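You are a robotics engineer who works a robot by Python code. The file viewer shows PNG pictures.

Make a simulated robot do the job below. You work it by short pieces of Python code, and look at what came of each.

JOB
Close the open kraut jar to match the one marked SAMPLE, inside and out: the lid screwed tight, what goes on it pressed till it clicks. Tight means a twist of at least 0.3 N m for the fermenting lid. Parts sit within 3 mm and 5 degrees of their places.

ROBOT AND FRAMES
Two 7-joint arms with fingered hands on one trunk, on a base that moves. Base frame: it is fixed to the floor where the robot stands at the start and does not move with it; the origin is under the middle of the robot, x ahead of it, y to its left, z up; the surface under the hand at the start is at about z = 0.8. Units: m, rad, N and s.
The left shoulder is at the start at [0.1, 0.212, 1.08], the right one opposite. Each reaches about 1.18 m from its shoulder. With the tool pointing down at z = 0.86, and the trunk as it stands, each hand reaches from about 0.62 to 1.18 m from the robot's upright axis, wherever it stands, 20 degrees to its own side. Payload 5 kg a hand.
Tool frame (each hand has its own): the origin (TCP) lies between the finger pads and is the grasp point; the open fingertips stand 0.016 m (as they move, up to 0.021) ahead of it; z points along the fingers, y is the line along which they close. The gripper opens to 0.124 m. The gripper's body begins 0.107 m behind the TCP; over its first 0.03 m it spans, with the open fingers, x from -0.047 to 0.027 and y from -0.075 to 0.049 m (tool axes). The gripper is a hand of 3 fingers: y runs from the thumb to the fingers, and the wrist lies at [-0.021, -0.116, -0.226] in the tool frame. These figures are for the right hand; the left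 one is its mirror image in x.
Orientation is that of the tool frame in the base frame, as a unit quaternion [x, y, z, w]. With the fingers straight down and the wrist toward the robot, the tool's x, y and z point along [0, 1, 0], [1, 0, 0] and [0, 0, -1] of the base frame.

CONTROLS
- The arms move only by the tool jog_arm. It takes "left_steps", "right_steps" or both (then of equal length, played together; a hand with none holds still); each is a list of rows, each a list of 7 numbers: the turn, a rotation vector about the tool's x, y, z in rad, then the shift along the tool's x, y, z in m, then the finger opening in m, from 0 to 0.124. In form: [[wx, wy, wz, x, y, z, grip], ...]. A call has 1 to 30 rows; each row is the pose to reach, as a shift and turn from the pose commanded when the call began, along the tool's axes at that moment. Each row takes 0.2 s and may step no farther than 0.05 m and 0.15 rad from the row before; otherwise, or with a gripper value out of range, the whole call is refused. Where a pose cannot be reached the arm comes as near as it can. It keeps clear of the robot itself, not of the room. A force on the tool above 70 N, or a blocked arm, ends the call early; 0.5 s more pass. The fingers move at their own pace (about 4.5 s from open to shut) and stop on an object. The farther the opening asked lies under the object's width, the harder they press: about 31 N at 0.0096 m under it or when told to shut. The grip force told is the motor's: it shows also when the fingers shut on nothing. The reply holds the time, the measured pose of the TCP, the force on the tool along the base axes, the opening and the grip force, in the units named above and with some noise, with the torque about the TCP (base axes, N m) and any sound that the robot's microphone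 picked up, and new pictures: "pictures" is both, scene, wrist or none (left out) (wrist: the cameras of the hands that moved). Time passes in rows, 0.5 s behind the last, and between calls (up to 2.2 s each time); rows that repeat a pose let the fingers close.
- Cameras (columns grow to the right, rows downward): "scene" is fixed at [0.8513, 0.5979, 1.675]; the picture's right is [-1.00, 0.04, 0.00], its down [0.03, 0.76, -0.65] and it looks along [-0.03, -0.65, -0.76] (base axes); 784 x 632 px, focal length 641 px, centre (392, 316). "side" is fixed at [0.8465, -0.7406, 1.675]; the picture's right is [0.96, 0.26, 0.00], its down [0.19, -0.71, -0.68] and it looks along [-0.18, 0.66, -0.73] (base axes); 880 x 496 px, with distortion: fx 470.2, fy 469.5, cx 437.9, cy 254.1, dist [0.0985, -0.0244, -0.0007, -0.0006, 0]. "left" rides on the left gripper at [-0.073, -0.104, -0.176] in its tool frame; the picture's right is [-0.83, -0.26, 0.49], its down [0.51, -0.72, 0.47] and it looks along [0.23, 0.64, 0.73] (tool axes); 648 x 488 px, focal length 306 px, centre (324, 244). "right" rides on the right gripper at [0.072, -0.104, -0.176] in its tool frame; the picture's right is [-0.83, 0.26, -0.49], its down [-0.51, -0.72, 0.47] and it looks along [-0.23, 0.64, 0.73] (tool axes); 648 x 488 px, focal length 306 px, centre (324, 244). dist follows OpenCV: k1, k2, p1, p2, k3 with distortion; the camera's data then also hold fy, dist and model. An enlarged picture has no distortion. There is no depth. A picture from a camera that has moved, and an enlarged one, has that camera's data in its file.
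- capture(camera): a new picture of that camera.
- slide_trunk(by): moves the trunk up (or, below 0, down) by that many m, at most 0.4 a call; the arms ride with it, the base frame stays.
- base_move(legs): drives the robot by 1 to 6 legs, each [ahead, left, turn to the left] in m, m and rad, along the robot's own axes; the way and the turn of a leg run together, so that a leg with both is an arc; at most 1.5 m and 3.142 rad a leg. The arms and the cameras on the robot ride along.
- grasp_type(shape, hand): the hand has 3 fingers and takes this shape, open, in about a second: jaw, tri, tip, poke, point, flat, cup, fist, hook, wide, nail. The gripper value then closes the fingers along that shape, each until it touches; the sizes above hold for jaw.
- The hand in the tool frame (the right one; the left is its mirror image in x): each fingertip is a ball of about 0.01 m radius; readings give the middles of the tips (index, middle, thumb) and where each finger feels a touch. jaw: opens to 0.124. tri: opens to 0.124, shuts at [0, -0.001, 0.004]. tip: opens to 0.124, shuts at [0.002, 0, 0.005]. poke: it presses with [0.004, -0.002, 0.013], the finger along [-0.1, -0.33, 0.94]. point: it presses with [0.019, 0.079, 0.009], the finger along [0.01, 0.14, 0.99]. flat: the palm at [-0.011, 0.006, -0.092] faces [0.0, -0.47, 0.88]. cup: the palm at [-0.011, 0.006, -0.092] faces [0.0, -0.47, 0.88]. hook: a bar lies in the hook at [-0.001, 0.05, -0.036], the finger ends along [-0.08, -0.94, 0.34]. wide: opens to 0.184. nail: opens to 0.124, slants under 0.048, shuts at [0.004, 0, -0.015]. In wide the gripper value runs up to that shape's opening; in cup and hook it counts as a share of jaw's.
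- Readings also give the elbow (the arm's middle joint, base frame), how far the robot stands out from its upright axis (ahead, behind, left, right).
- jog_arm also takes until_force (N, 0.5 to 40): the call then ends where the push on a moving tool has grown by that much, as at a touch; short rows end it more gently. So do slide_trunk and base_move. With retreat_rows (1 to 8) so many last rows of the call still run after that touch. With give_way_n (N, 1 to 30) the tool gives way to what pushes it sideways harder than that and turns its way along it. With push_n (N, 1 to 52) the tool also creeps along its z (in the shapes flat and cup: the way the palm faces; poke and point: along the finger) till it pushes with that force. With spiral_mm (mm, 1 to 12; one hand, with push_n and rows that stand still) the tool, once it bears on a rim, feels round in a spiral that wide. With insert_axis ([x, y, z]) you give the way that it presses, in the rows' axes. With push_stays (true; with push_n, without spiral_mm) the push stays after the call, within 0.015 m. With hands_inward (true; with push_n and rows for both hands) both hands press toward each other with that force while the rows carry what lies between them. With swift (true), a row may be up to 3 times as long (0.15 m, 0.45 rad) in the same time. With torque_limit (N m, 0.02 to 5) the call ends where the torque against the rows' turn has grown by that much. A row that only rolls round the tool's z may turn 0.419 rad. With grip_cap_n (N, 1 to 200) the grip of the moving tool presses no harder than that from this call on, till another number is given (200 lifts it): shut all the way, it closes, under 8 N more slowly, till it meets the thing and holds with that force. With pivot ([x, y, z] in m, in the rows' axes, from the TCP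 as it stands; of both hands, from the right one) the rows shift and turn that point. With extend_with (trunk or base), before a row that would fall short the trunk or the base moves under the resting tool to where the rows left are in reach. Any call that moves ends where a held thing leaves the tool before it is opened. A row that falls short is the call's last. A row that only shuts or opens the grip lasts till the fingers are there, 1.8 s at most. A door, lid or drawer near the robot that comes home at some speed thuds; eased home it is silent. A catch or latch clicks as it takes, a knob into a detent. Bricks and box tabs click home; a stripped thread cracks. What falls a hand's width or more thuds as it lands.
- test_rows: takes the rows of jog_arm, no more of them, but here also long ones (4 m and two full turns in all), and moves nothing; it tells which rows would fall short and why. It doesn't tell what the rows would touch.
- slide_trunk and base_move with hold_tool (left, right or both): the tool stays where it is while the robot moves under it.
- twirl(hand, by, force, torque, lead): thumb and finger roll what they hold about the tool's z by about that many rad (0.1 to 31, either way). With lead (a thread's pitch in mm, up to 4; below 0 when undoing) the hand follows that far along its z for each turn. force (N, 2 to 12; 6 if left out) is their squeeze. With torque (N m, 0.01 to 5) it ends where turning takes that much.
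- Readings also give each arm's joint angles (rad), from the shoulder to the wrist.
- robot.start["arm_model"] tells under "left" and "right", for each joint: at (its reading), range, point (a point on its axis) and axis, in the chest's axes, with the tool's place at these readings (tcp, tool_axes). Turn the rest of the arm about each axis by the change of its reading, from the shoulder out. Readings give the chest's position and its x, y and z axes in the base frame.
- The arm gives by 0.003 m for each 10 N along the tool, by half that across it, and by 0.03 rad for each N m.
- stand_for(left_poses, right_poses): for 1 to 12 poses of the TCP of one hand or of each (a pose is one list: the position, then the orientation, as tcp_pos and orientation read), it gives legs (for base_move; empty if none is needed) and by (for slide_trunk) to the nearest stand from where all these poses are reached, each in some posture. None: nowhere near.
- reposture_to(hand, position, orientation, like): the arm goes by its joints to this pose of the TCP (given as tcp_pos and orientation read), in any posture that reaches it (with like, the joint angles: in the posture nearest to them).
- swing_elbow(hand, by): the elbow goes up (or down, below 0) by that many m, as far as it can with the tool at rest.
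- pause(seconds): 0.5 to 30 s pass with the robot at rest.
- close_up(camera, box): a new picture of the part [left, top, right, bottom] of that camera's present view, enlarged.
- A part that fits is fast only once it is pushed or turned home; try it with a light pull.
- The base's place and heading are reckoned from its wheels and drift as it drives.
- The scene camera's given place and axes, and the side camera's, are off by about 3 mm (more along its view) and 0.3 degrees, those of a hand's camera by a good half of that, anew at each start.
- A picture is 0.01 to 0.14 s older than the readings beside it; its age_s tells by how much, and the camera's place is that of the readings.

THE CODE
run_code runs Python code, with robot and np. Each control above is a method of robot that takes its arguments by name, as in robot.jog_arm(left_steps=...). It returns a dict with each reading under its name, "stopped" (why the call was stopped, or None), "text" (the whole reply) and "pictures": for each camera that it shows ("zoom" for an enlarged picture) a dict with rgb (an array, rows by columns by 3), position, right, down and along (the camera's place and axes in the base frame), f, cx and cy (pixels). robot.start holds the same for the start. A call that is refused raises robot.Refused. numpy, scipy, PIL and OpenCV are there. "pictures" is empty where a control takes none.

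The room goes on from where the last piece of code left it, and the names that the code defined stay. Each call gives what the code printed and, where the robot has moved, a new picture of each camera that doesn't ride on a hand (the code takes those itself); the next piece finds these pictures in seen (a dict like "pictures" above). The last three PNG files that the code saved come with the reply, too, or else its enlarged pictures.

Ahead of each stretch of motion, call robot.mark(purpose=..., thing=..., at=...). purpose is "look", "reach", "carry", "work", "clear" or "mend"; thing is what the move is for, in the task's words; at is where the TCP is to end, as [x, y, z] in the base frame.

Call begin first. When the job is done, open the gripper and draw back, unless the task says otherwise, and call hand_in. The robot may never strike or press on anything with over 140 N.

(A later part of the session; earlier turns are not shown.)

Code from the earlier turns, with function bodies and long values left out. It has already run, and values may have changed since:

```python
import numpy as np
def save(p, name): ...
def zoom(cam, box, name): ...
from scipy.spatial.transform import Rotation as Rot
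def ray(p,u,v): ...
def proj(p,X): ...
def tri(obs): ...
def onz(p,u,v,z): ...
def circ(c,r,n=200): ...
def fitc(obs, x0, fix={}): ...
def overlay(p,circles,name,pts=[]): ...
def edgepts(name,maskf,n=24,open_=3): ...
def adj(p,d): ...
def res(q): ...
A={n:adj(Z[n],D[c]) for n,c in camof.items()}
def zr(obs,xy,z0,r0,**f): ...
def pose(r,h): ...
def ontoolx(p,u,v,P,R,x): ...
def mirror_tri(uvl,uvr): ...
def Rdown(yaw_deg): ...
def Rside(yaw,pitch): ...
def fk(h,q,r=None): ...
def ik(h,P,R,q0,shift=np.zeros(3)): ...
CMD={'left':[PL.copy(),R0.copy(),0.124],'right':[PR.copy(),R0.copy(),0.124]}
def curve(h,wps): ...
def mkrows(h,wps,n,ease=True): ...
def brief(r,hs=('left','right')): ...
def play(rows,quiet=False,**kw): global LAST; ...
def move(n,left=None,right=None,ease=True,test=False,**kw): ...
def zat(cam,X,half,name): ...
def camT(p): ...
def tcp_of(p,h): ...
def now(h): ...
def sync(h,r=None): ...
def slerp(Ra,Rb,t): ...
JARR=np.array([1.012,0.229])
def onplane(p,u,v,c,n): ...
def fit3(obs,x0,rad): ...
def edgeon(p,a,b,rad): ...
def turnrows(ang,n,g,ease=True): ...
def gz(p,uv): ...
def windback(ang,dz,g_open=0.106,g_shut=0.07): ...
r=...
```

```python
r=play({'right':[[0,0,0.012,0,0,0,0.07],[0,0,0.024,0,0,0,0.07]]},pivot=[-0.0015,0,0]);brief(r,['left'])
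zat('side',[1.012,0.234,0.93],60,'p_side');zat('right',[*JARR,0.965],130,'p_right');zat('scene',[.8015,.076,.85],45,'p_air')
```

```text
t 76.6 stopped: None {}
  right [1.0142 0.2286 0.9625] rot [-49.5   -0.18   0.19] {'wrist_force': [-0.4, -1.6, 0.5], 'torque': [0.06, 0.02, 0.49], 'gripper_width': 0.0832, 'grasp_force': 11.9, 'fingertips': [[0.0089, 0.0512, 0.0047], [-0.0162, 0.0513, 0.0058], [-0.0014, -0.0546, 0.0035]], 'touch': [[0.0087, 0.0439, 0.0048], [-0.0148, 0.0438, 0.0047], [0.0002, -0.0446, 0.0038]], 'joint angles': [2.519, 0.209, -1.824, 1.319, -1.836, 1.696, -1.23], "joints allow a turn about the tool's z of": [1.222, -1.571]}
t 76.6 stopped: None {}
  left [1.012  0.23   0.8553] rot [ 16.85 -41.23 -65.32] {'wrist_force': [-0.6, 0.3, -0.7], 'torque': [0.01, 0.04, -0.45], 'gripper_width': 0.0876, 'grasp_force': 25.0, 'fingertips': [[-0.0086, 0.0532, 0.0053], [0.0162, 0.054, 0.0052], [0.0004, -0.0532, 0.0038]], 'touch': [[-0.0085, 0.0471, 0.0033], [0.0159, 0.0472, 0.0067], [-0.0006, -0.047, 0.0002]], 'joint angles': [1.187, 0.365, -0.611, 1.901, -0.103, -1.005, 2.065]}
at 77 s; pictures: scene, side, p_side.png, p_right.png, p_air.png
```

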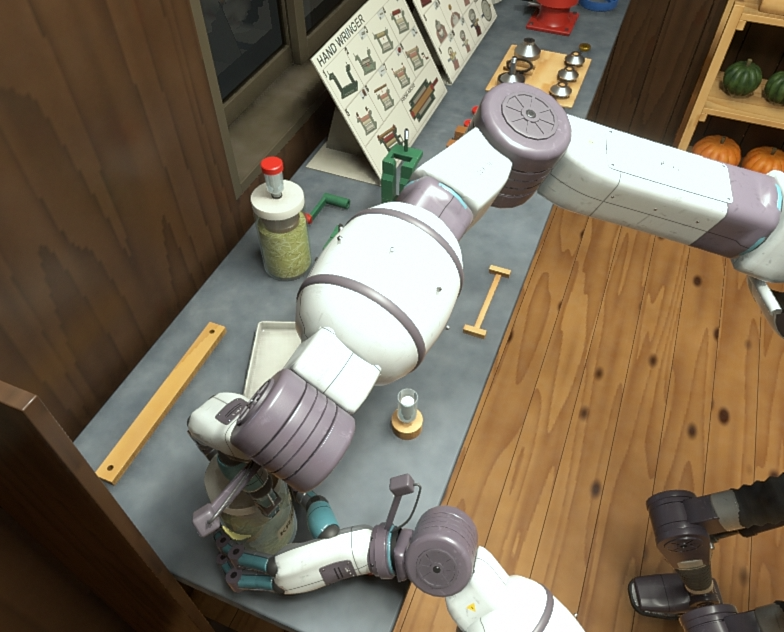

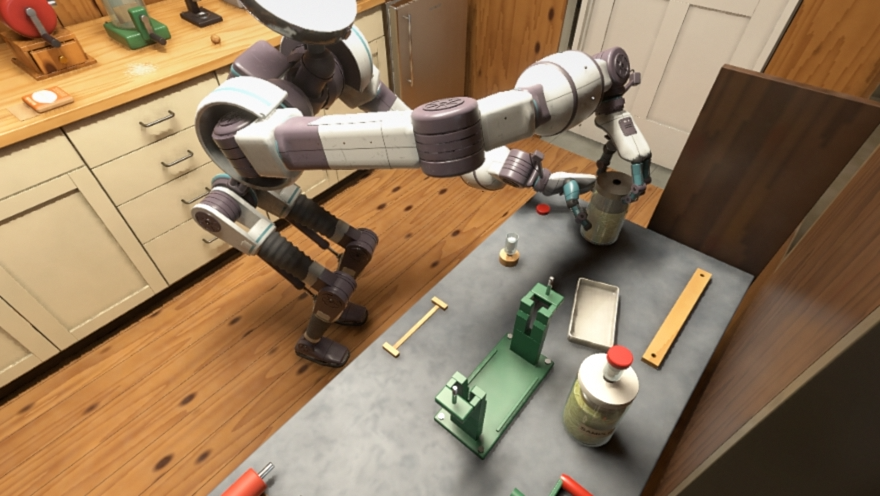

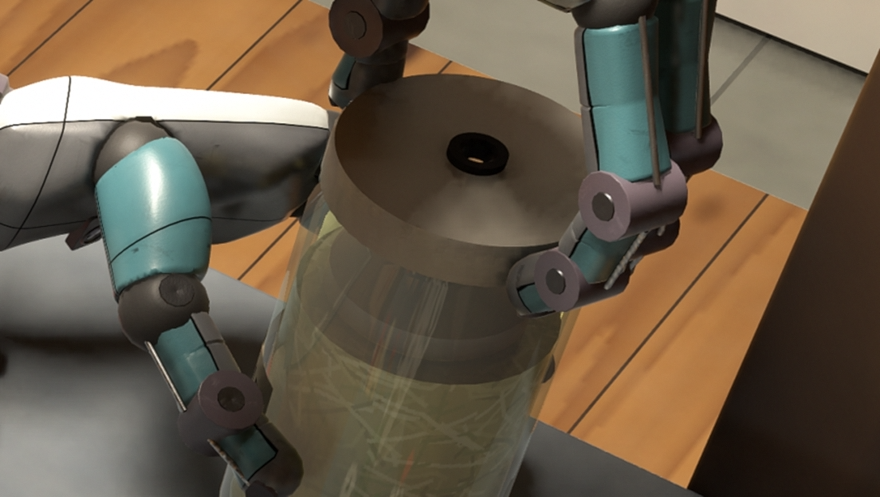

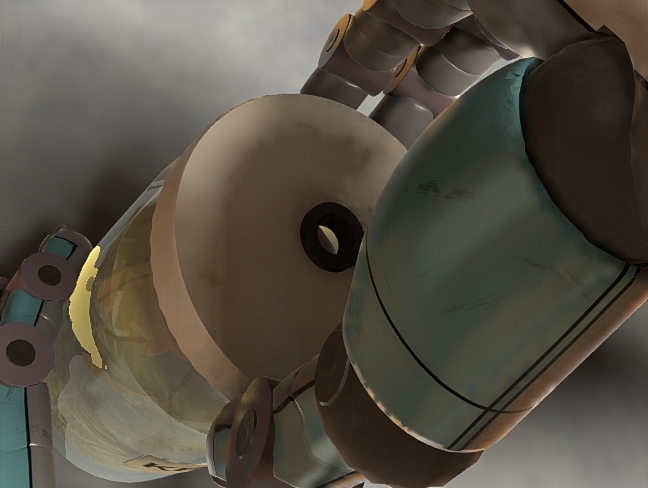

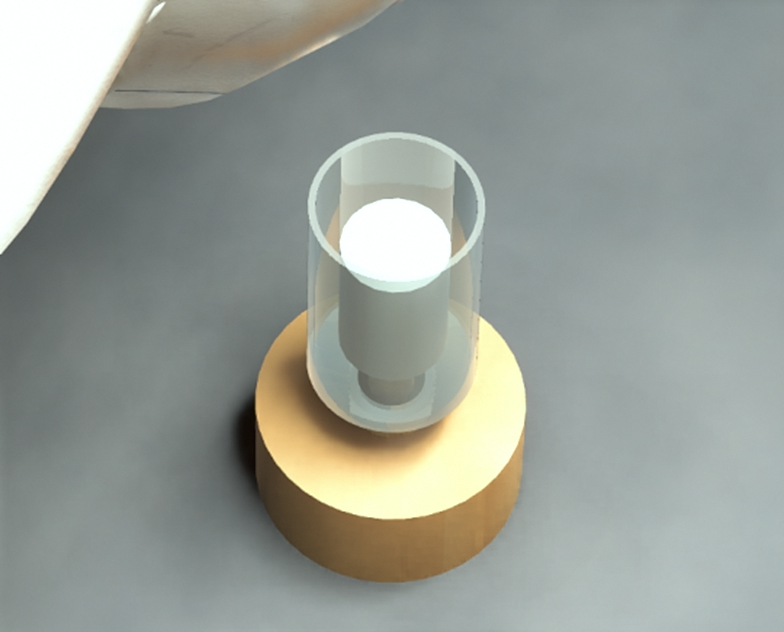

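```python
AIRW=np.array([.8014,.0764]);print(onz(A['p_air'],396,207,.885))
AIRR=AIRW+[0.0005,-0.005];RA=Rdown(15)
PA=np.r_[(np.r_[AIRR,0]-RA@np.array([-0.003,0.001,0]))[:2],0.862]
sync('right');CMD['right'][1]=Rdown(-50.2);CMD['right'][2]=0.106
P0=CMD['right'][0]
rw=[(P0+[0,0,0.03],None,0.106),([0.94,0.125,1.015],Rdown(-10),0.075),([0.82,0.074,0.96],Rdown(12),0.055),(PA+[0,0,0.05],RA,0.052)]
rows=np.r_[[[0,0,0,0,0,0,0.106]],mkrows('right',rw,17)]
t=robot.test_rows(right_steps=rows.tolist());print(t['text'])
if 'every row is in reach' in t['text']:
    robot.mark(purpose='reach',thing='the airlock',at=PA.tolist())
    r=play({'right':rows});brief(r,['left'])
    zat('scene',[.8015,.076,.89],70,'q_scene');zat('right',[*AIRR,0.87],110,'q_right');zat('scene',[1.012,0.234,0.94],75,'q_jar')
```

```text
[0.80166016 0.07670652 0.885     ]
every row is in reach
right fingertips at the last pose, as now bent (base frame): [[0.847, 0.098, 0.907], [0.854, 0.074, 0.907], [0.748, 0.062, 0.907]]
Traceback (most recent call last):
  File "code47", line 12, in <module>
    r=play({'right':rows});brief(r,['left'])
  File "code15", line 22, in play
    r=robot.jog_arm(**{h+'_steps':np.array(v).tolist() for h,v in rows.items()},**kw);LAST=r
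Refused: row 8 steps farther than a row can; nothing moved
at 77 s; pictures: scene, side
```

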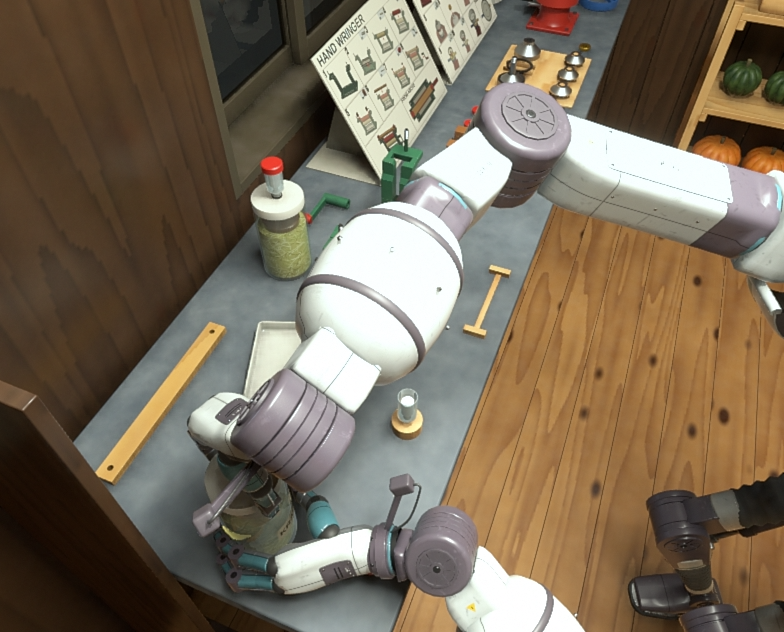

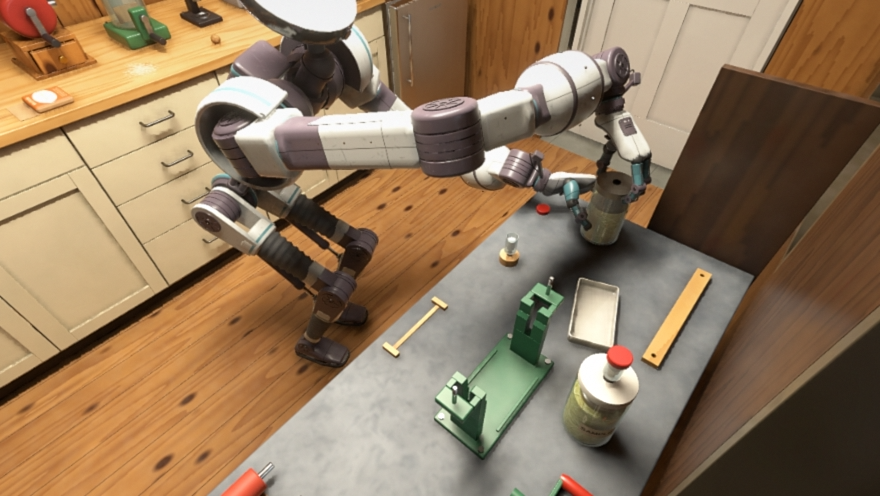

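```python
rw=[(P0+[0,0,0.038],None,0.106),([0.94,0.125,1.02],Rdown(-14),0.075),([0.82,0.074,0.96],Rdown(12),0.055),(PA+[0,0,0.05],RA,0.052)]
rows=np.r_[[[0,0,0,0,0,0,0.106]],mkrows('right',rw,20)]
r=play({'right':rows});brief(r,['left'])
zat('scene',[.8015,.076,.89],70,'q_scene');zat('right',[*AIRR,0.87],110,'q_right');zat('scene',[1.012,0.234,0.94],75,'q_jar')
```

```text
t 82.3 stopped: None {}
  right [0.8015 0.0776 0.9106] rot [14.7  -0.07  0.09] {'wrist_force': [0.6, 0.3, 0.2], 'torque': [-0.01, 0.03, 0.0], 'gripper_width': 0.0532, 'grasp_force': 0.1, 'fingertips': [[0.0094, 0.0361, 0.0057], [-0.0161, 0.0362, 0.0046], [0.0, -0.0377, 0.0039]], 'joint angles': [2.517, 0.974, -1.798, 2.213, -1.984, 1.15, -2.037], "joints allow a turn about the tool's z of": [5.411, -0.524]}
t 82.3 stopped: None {}
  left [1.0123 0.23   0.8552] rot [ 16.81 -41.62 -65.37] {'wrist_force': [-0.9, -0.7, -0.3], 'torque': [0.15, -0.09, -0.19], 'gripper_width': 0.0873, 'grasp_force': 24.4, 'fingertips': [[-0.0079, 0.0532, 0.0051], [0.0151, 0.054, 0.0054], [0.0004, -0.0532, 0.0038]], 'touch': [[-0.0079, 0.0459, 0.0039], [0.0151, 0.0473, 0.0055], [0.0001, -0.0467, 0.0022]], 'joint angles': [1.185, 0.361, -0.613, 1.901, -0.113, -1.011, 2.066]}
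at 82 s; pictures: scene, side, q_scene.png, q_right.png, q_jar.png
```

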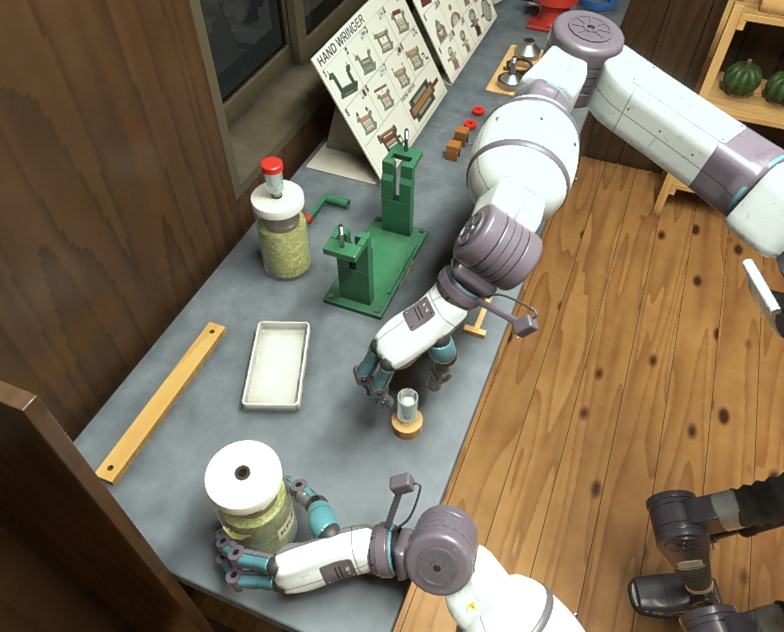

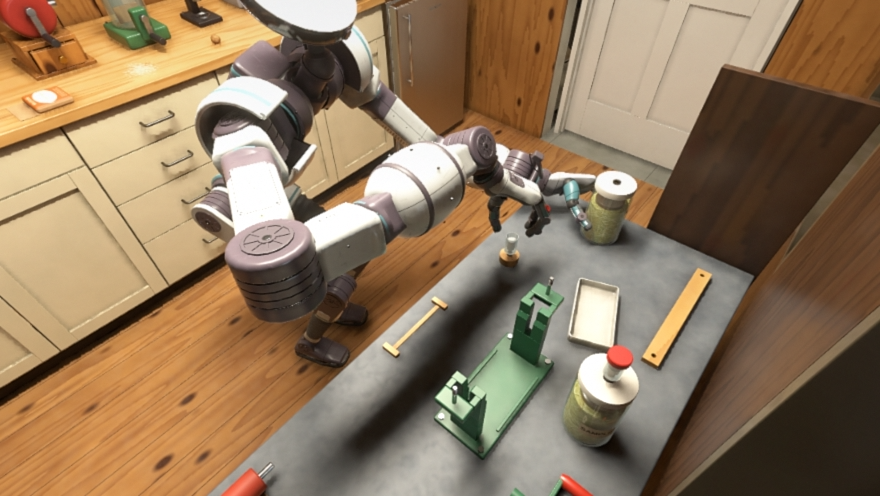

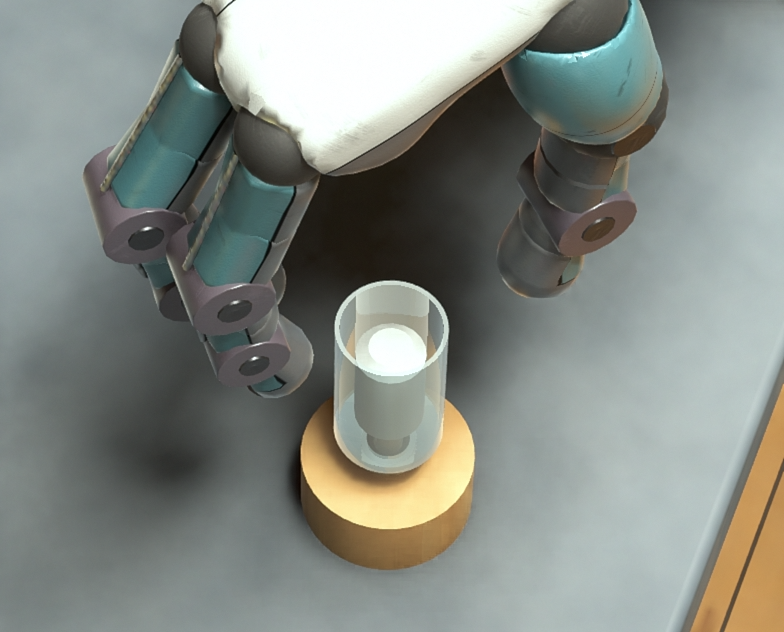

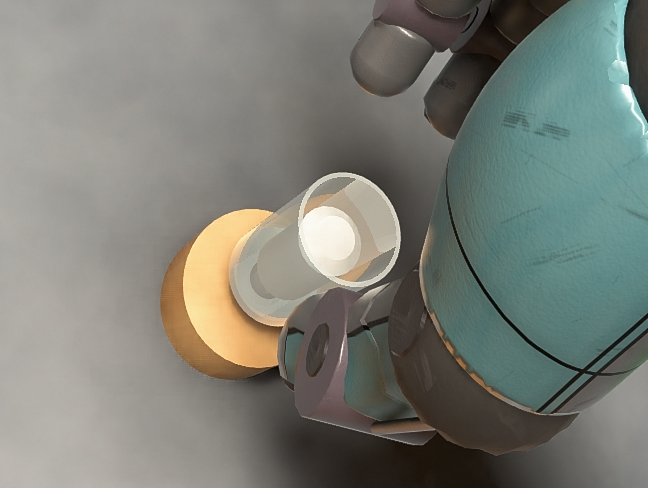

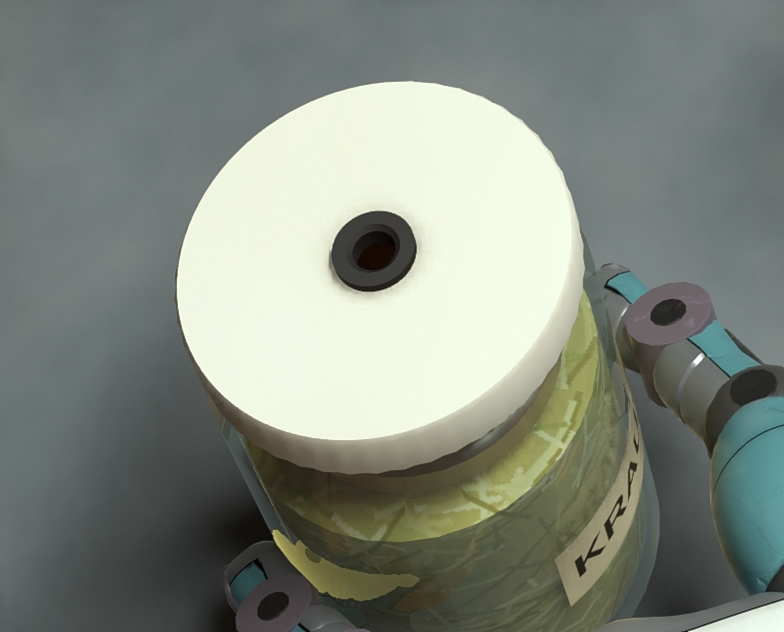

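```python
print(CMD['right'][0],now('right')[0])
print('air (right cam)',onz(A['q_right'],349,230,.885),fitc([(A['q_right'],[(298,222),(342,172),(401,237),(356,288)])],[.8,.07,.885,.015],{3:.015}))
print('stand',fitc([(A['q_right'],[(183,285),(250,209),(255,367),(205,343),(200,233)])],[.8,.07,.824,.024],{2:.8238}))
PR,RR=pose(r,'right')
for t_,uv in zip([r['right_fingertips'][0],r['right_fingertips'][2]],[(277,358),(539,259)]):
    X=PR+RR@np.array(t_);print('tip offset world-robot',onz(A['q_scene'],*uv,X[2])-X)
zat('side',[1.012,0.234,0.96],45,'q_jside');zat('left',[*JARR,0.975],80,'q_jleft')
```

```text
[0.80015762 0.07403896 0.912     ] [0.8018599  0.07632826 0.91279487]
air (right cam) [0.80134784 0.07129885 0.885     ] (array([0.8018, 0.0712, 0.8855, 0.015 ]), 0.03)
stand (array([0.8019, 0.0714, 0.8238, 0.0237]), 0.08)
tip offset world-robot [-0.00165802  0.00167875  0.        ]
tip offset world-robot [-0.00155328  0.0030734   0.        ]
at 82 s; pictures: q_jside.png, q_jleft.png
```

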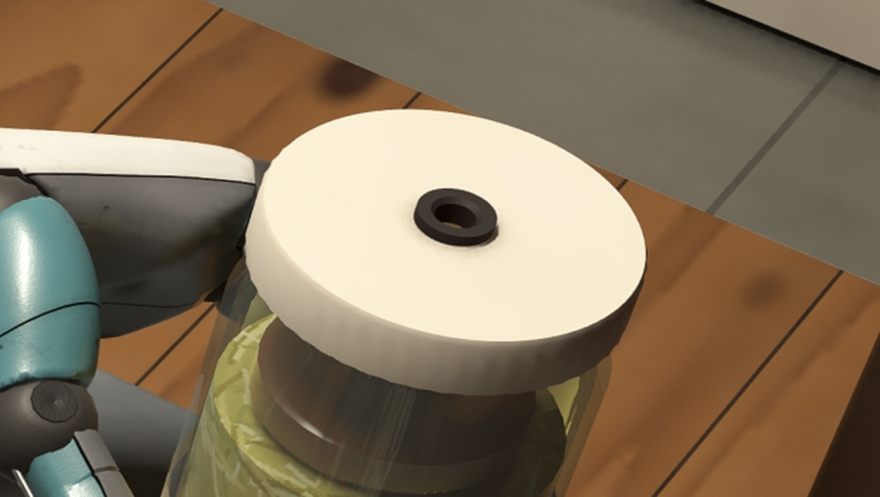

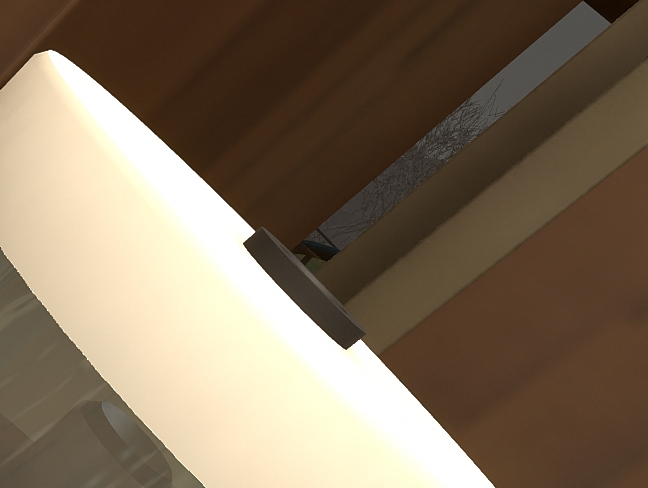

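```python
GW,e=tri([(A['q_jar'],373.5,247.5),(A['q_jside'],456.5,212)]);print('grommet world',GW,e)
print('lid',fit3([(A['q_jar'],[(177,290),(410,82),(573,235),(340,440),(230,400),(490,379),(270,127),(510,122)]),(A['q_jside'],[(262,195),(410,109),(646,250),(510,342),(350,294),(600,324),(560,158)])],GW-[0,0,.003],0.045))
CMD['right'][0]=np.array([0.8017,0.0768,0.9117]);CMD['right'][1]=RR
PA=np.r_[(np.array([.8016,.0718,0])-RA@np.array([-0.003,0.001,0]))[:2],0.862]
rows=np.r_[mkrows('right',[(PA+[0,0,0.03],RA,0.05),(PA,RA,0.04)],8),np.tile(mkrows('right',[(PA,RA,0.015)],1),(2,1))]
r=play({'right':rows},grip_cap_n=24)
zat('scene',[.8015,.076,.86],55,'q_scene');zat('right',[*AIRR,0.86],110,'q_right');zat('side',[.8015,.076,.86],45,'q_side')
```

```text
grommet world [1.0114 0.2328 0.9722] [0.0005, 0.0005]
lid (array([1.0117, 0.2329, 0.969 ]), array([3.39, 0.57]), 0.96)
t 85.7 stopped: None {}
  right [0.7985 0.0739 0.862 ] rot [15.28 -0.14  0.18] {'wrist_force': [0.3, 0.5, 0.1], 'mean force': [0.06, 0.41, -0.13], 'torque': [-0.02, -0.01, 0.03], 'gripper_width': 0.0209, 'grasp_force': 16.9, 'fingertips': [[0.0075, 0.0182, 0.0049], [-0.0161, 0.02, 0.0048], [0.0001, -0.0212, 0.003]], 'touch': [[0.0039, 0.0137, 0.0062], [-0.0118, 0.0124, 0.0049], [-0.0008, -0.0133, 0.0029]], 'joint angles': [2.435, 0.986, -1.822, 2.229, -2.093, 1.112, -2.009], "joints allow a turn about the tool's z of": [5.411, -0.524]}
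at 86 s; pictures: scene, side, q_scene.png, q_right.png, q_side.png
```

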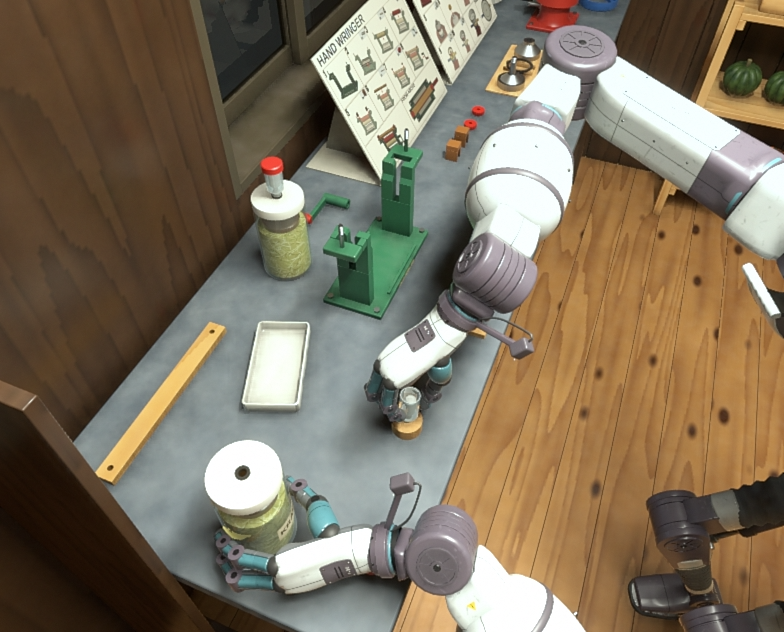

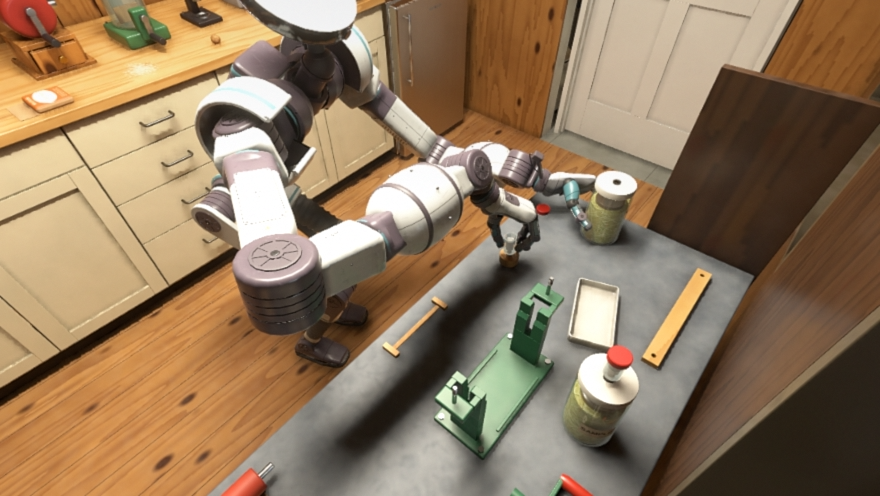

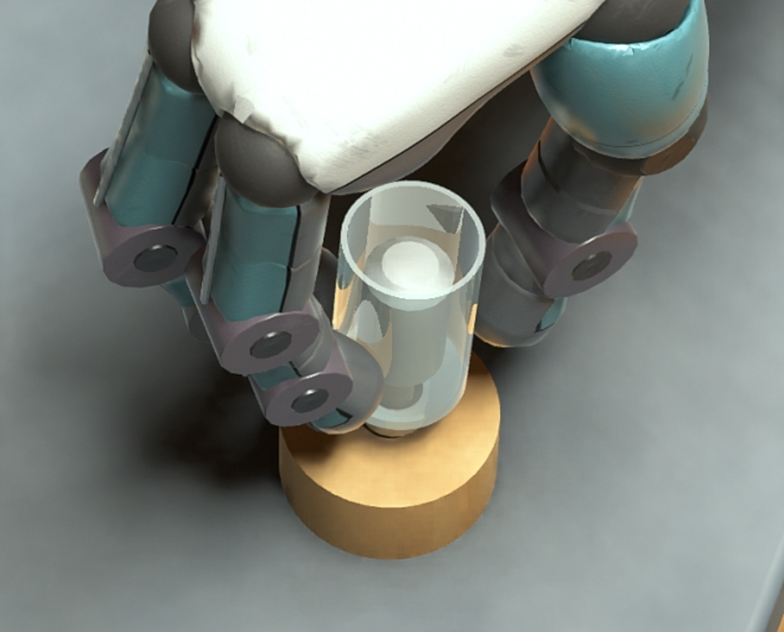

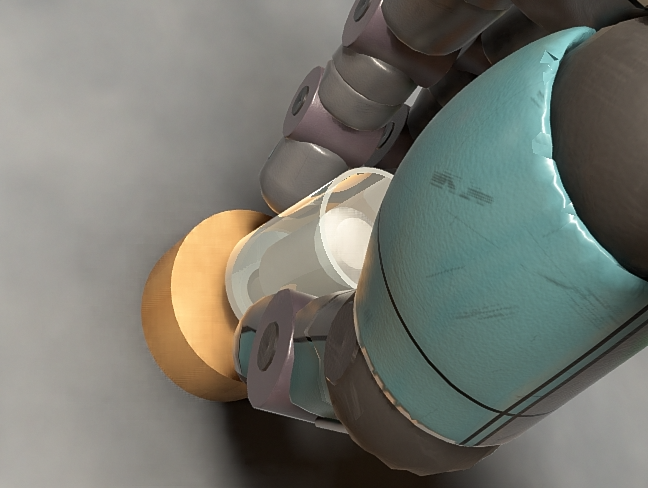

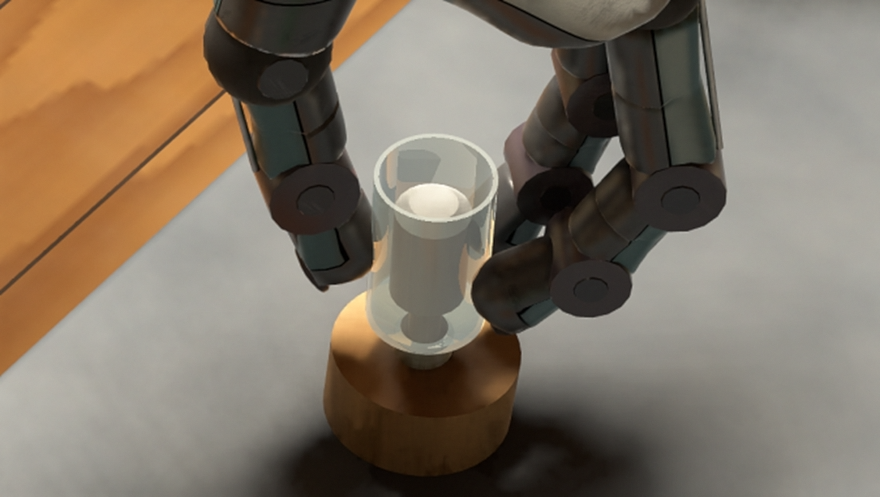

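```python
robot.mark(purpose='carry',thing='the airlock, to the grommet in the lid',at=[1.011,0.23,1.01])
CMD['right'][2]=0.005
r=move(7,right=[(CMD['right'][0]+[0.0005,0,0.04],None,0.005)])
zat('scene',[.8015,.076,.875],55,'q_scene');zat('right',[*AIRR,0.875],110,'q_right');zat('side',[.8015,.076,.875],45,'q_side')
```

```text
t 87.5 stopped: None {}
  right [0.7997 0.0735 0.901 ] rot [15.28 -0.14  0.18] {'wrist_force': [0.2, -0.5, 0.1], 'torque': [0.01, 0.01, -0.01], 'gripper_width': 0.0205, 'grasp_force': 24.3, 'fingertips': [[0.0075, 0.0182, 0.0049], [-0.0152, 0.0197, 0.0028], [0.0001, -0.0212, 0.003]], 'touch': [[0.0039, 0.0143, 0.0057], [-0.0121, 0.0131, 0.0043], [-0.0014, -0.0129, 0.0033]], 'joint angles': [2.492, 0.986, -1.796, 2.22, -2.005, 1.14, -2.046], "joints allow a turn about the tool's z of": [5.411, -0.524]}
at 88 s; pictures: scene, side, q_scene.png, q_right.png, q_side.png
```

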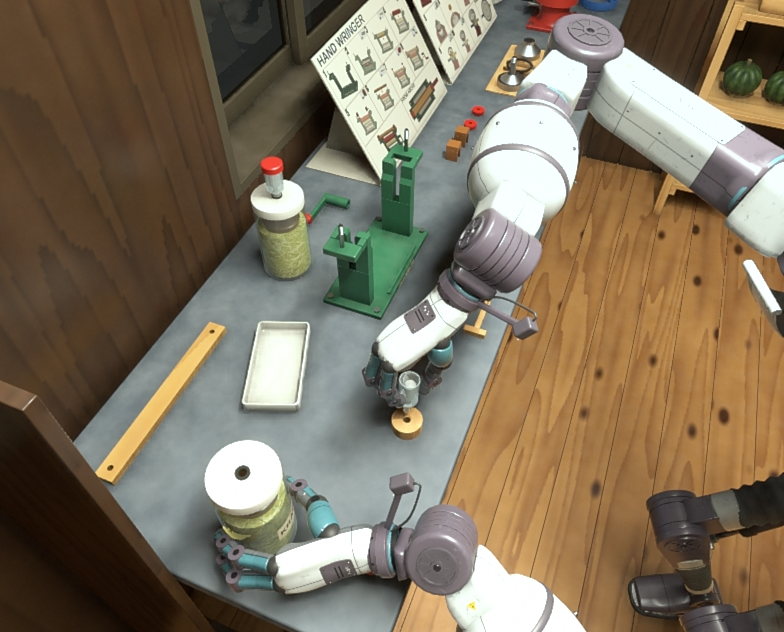

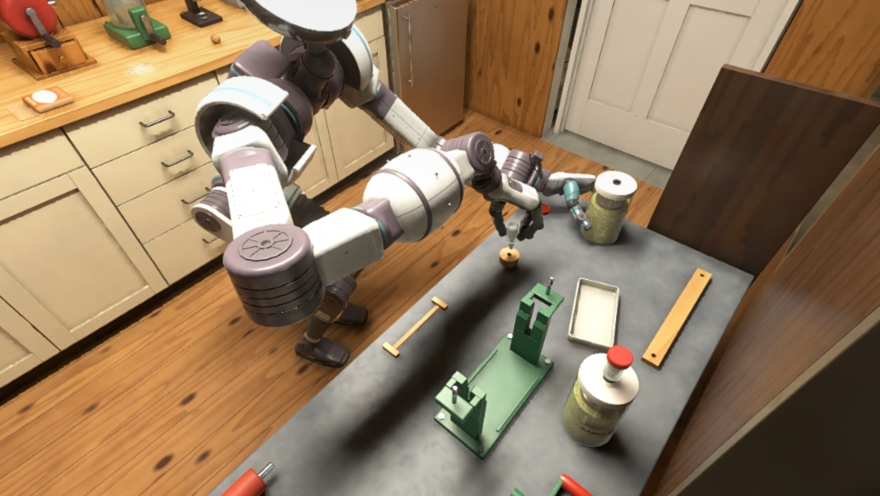

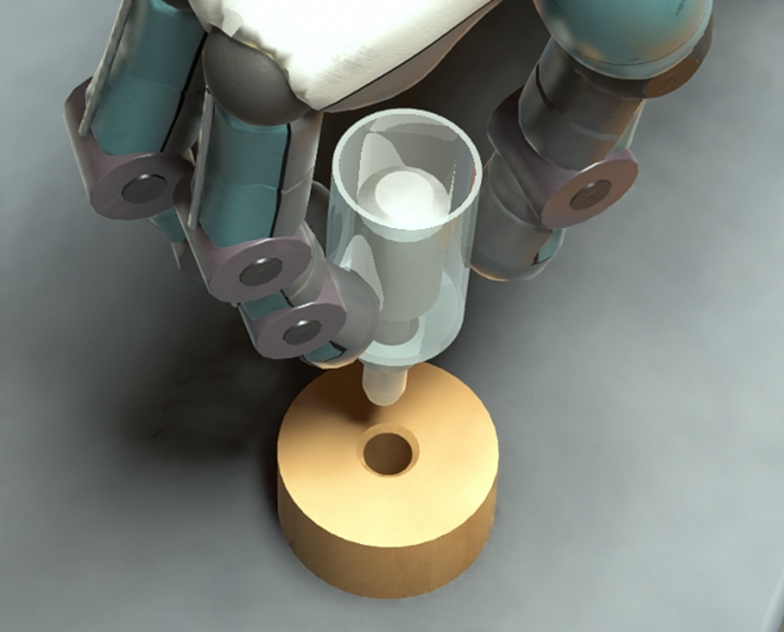

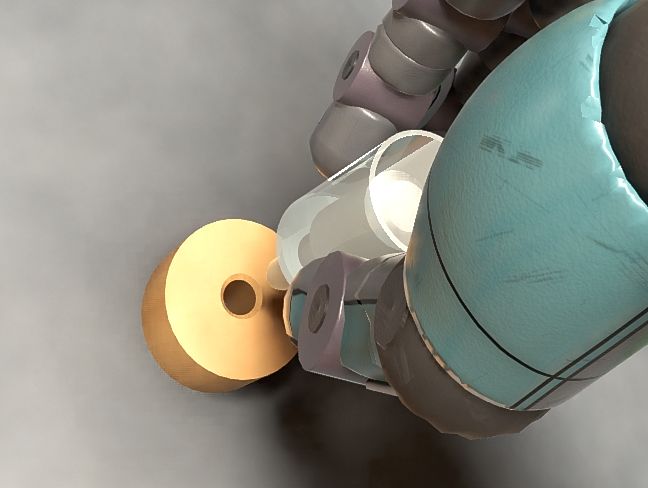

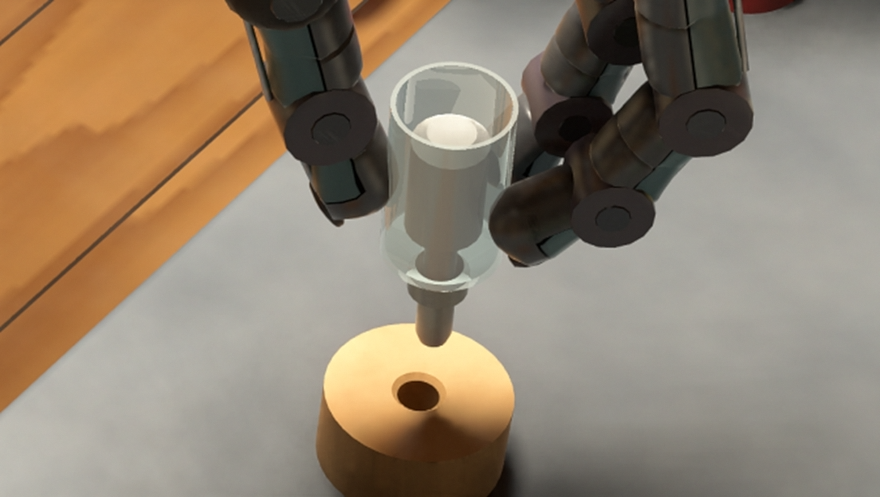

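```python
T,e1=tri([(A['q_scene'],407,168.5),(A['q_side'],454,105)]);B,e2=tri([(A['q_scene'],383,393),(A['q_side'],432,339)]);H,e3=tri([(A['q_scene'],388,449),(A['q_side'],419,391)])
print(T,e1,B,e2,'stand hole',H,e3)
ax=(T-B)/np.linalg.norm(T-B);print('len',np.linalg.norm(T-B),'tilt',np.degrees(ax[:2]))
PR,RR=pose(r,'right');OFF=np.array([-0.0003,0.0045,0.0])
print('tip in tool',RR.T@(B-OFF-PR),'top',RR.T@(T-OFF-PR))
e1_,_=edgepts('q_jar',lambda im:(im[...,1]>248)&(im[...,0]>235),open_=9);e2_,_=edgepts('q_jside',lambda im:(im[...,0]>248)&(im[...,1]>235)&(np.arange(im.shape[1])[None,:]>258),open_=9)
print('lid',fit3([(A['q_jar'],e1_),(A['q_jside'],e2_)],GW-[0,0,.003],0.0447))
overlay(A['q_jside'],[[*GW[:2],.969,.045]],'o1.png');overlay(A['q_jar'],[[*GW[:2],.969,.045]],'o2.png')
```

```text
[0.7993 0.0738 0.9247] [0.0002, 0.0002] [0.8026 0.0753 0.8444] [0.0, 0.0] stand hole [0.8013 0.0766 0.8239] [0.0001, 0.0001]
len 0.08038177654170121 tilt [-2.3522256  -1.06919345]
tip in tool [-0.00358502  0.00219573  0.05659873] top [-0.00396775 -0.00112761 -0.0237134 ]
lid (array([1.019 , 0.2307, 0.9862]), array([-19.47,   4.53]), 13.83)
at 88 s; pictures: o1.png, o2.png
```

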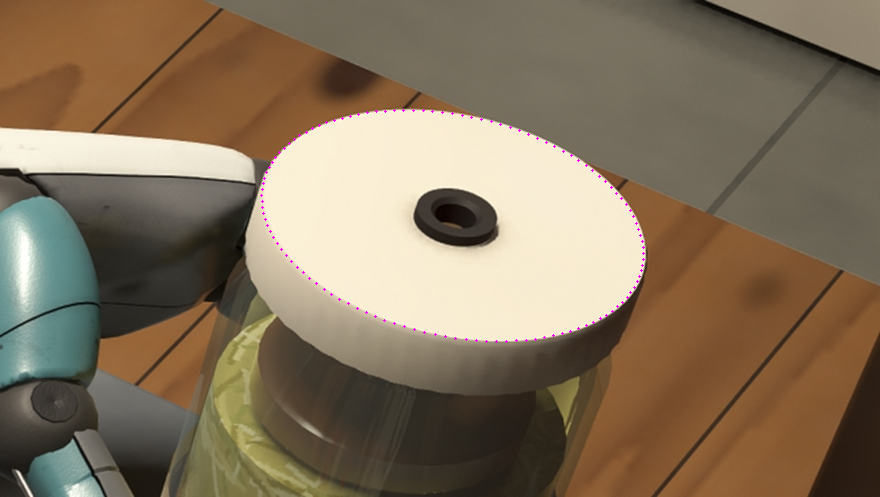

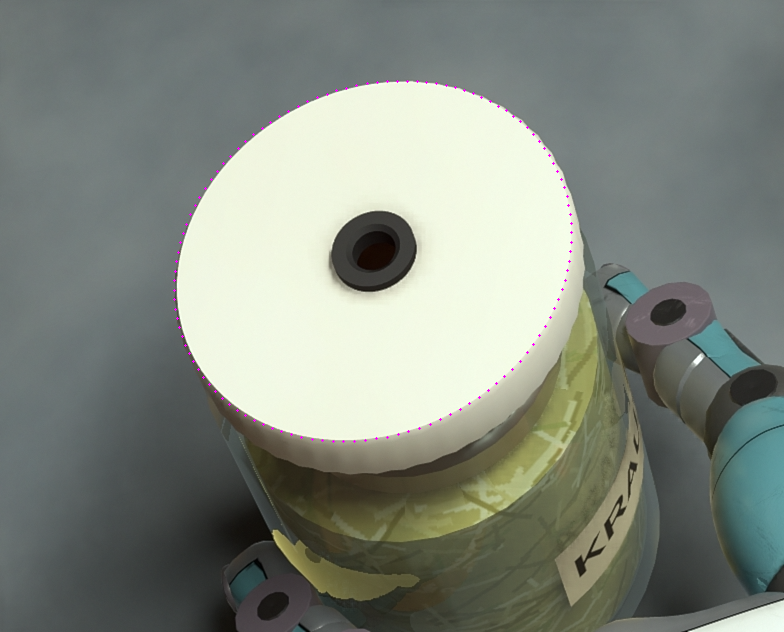

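```python
TIP_T=RR.T@(B-OFF-PR);AX_T=RR.T@ax
Rc_=Rot.from_rotvec(np.cross(ax,[0,0,1])).as_matrix();RI=Rc_@RR
GR=np.array([1.0121,0.2278,0.9722])
PI_=GR+[0,0,0.007]-RI@TIP_T;print(PI_)
sync('right')
rw=[([0.825,0.088,0.97],None,None),([0.92,0.16,1.05],RI,None),(PI_+[-0.005,-0.004,0.015],RI,None),(PI_,RI,None)]
t=move(16,right=rw,test=True)
if 'every row is in reach' in t['text']:
    r=move(16,right=rw)
    zat('scene',[1.0114,.2328,1.015],55,'u_scene');zat('left',[*JARR,1.0],130,'u_left');zat('side',[1.0114,.2328,1.01],45,'u_side')
```

```text
[1.01122454 0.23155661 1.03582342]
right max step 0.014 0.034
every row is in reach
right fingertips at the last pose, as now bent (base frame): [[1.027, 0.244, 1.03], [1.034, 0.222, 1.031], [0.991, 0.226, 1.034]]
t 91.1 stopped: None {}
  right [1.0118 0.2314 1.036 ] rot [15.23  2.12 -1.27] {'wrist_force': [0.1, 0.3, 0.4], 'torque': [0.04, -0.01, 0.05], 'gripper_width': 0.0205, 'grasp_force': 24.0, 'fingertips': [[0.0075, 0.0182, 0.0049], [-0.0152, 0.0197, 0.0028], [0.0001, -0.0212, 0.003]], 'touch': [[0.0045, 0.014, 0.0048], [-0.0125, 0.0132, 0.0052], [-0.0017, -0.0131, 0.003]], 'joint angles': [2.553, 0.429, -1.703, 1.436, -1.688, 1.192, -2.344], "joints allow a turn about the tool's z of": [2.094, -0.349]}
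at 91 s; pictures: scene, side, u_scene.png, u_left.png, u_side.png
```

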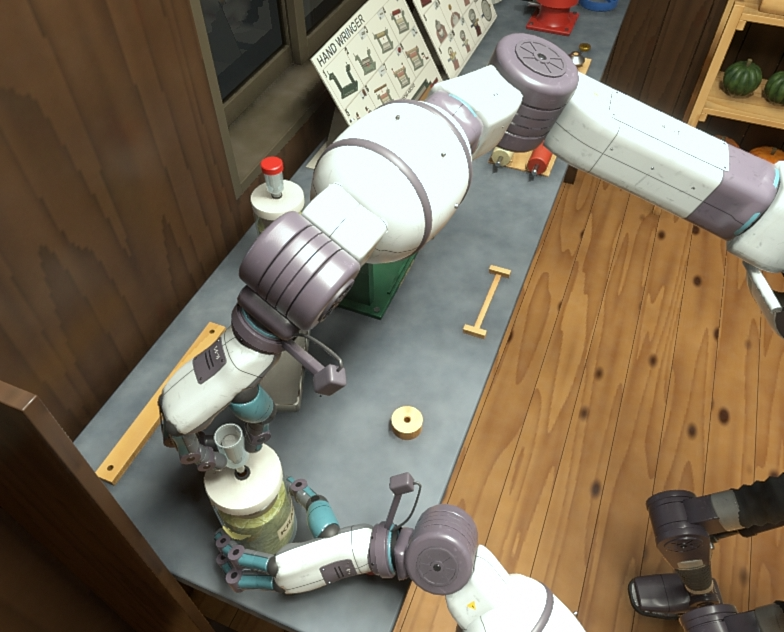

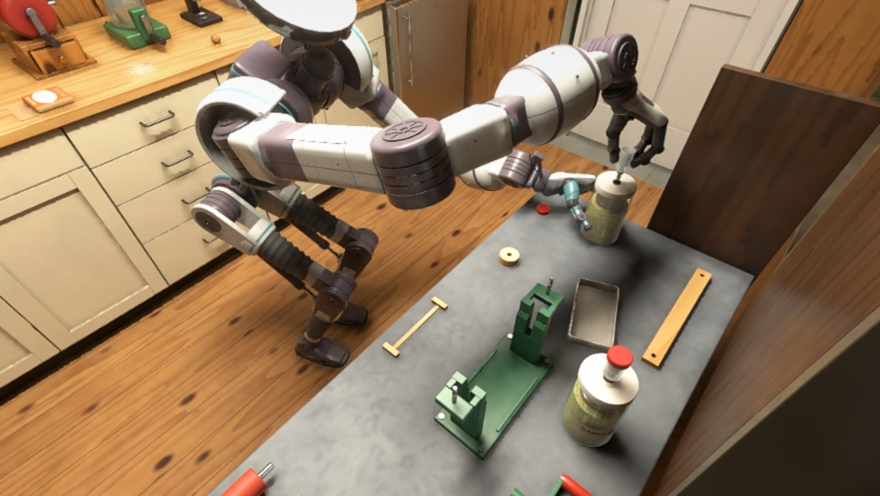

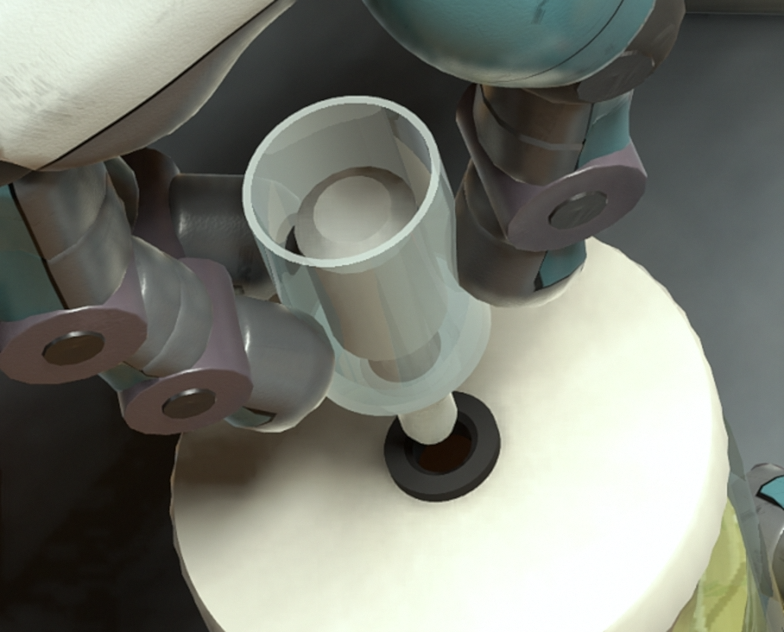

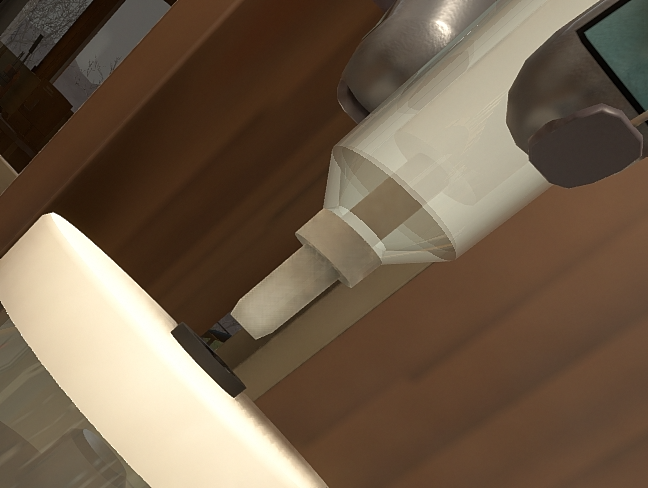

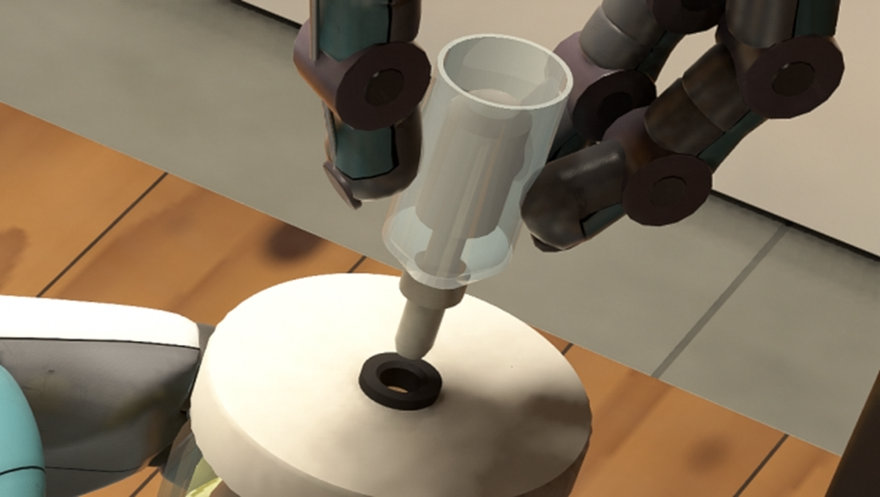

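```python
T,e1=tri([(A['u_scene'],341.5,181),(A['u_side'],505,71)]);B,e2=tri([(A['u_scene'],429,425),(A['u_side'],412,351)]);H,e3=tri([(A['u_scene'],441.5,442),(A['u_side'],401.5,376.5)])
print(T,e1,B,e2,H,e3);ax=(T-B)/np.linalg.norm(T-B);print('tilt',np.degrees(ax[:2]),'offset',B-H)
print('left view: grommet',gz(A['u_left'],(214,356)),'tip',gz(A['u_left'],(243,327)),'collar',gz(A['u_left'],(324,261)),'body',gz(A['u_left'],(395,204)))
```

```text
[1.0115 0.2339 1.0592] [0.0005, 0.0005] [1.012  0.2335 0.9793] [0.0004, 0.0004] [1.0114 0.2329 0.972 ] [0.0005, 0.0005]
tilt [-0.35853529  0.28682823] offset [0.0006 0.0006 0.0073]
left view: grommet [1.0114 0.226  0.9723] tip [1.0116 0.2268 0.98  ] collar [1.0115 0.2266 0.998 ] body [1.0115 0.2263 1.0122]
at 91 s; pictures: none, as the robot has not moved
```

```python
robot.mark(purpose='work',thing='the airlock, pressed into the lid',at=[1.011,0.231,1.010])
P0=CMD['right'][0]+[-0.0006,-0.0007,0]
r=move(10,right=[(P0+[0,0,-0.003],None,None),(P0+[0,0,-0.027],None,None)],ease=False,until_force=6.0);brief(r,['left'])
print([l for l in r['text'].split('\n') if 'sound' in l or 'click' in l or 'heard' in l])
zat('left',[*JARR,0.99],130,'u_left')
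```

```text
t 93.4 stopped: None {}
  right [1.0109 0.2314 1.0109] rot [15.13  1.98 -1.08] {'wrist_force': [1.0, 0.4, 3.5], 'torque': [0.0, -0.05, 0.01], 'gripper_width': 0.0206, 'grasp_force': 24.2, 'fingertips': [[0.0075, 0.0182, 0.0049], [-0.0152, 0.0197, 0.0028], [0.0001, -0.0212, 0.003]], 'touch': [[0.0044, 0.0143, 0.0053], [-0.0118, 0.0137, 0.0052], [-0.0005, -0.0135, 0.0034]], 'joint angles': [2.527, 0.44, -1.714, 1.461, -1.719, 1.168, -2.321], "joints allow a turn about the tool's z of": [2.094, -0.524]}
t 93.4 stopped: None {}
  left [1.0121 0.2298 0.8553] rot [ 17.07 -41.63 -65.19] {'wrist_force': [0.2, -1.1, -0.4], 'torque': [-0.01, 0.03, -0.09], 'gripper_width': 0.0873, 'grasp_force': 23.6, 'fingertips': [[-0.0088, 0.0538, 0.0044], [0.0158, 0.0544, 0.0044], [0.0004, -0.0532, 0.0038]], 'touch': [[-0.0089, 0.0458, 0.0036], [0.015, 0.0467, 0.0068], [0.0004, -0.0471, 0.0018]], 'joint angles': [1.185, 0.36, -0.611, 1.899, -0.113, -1.012, 2.068]}
[]
at 93 s; pictures: scene, side, u_left.png
```

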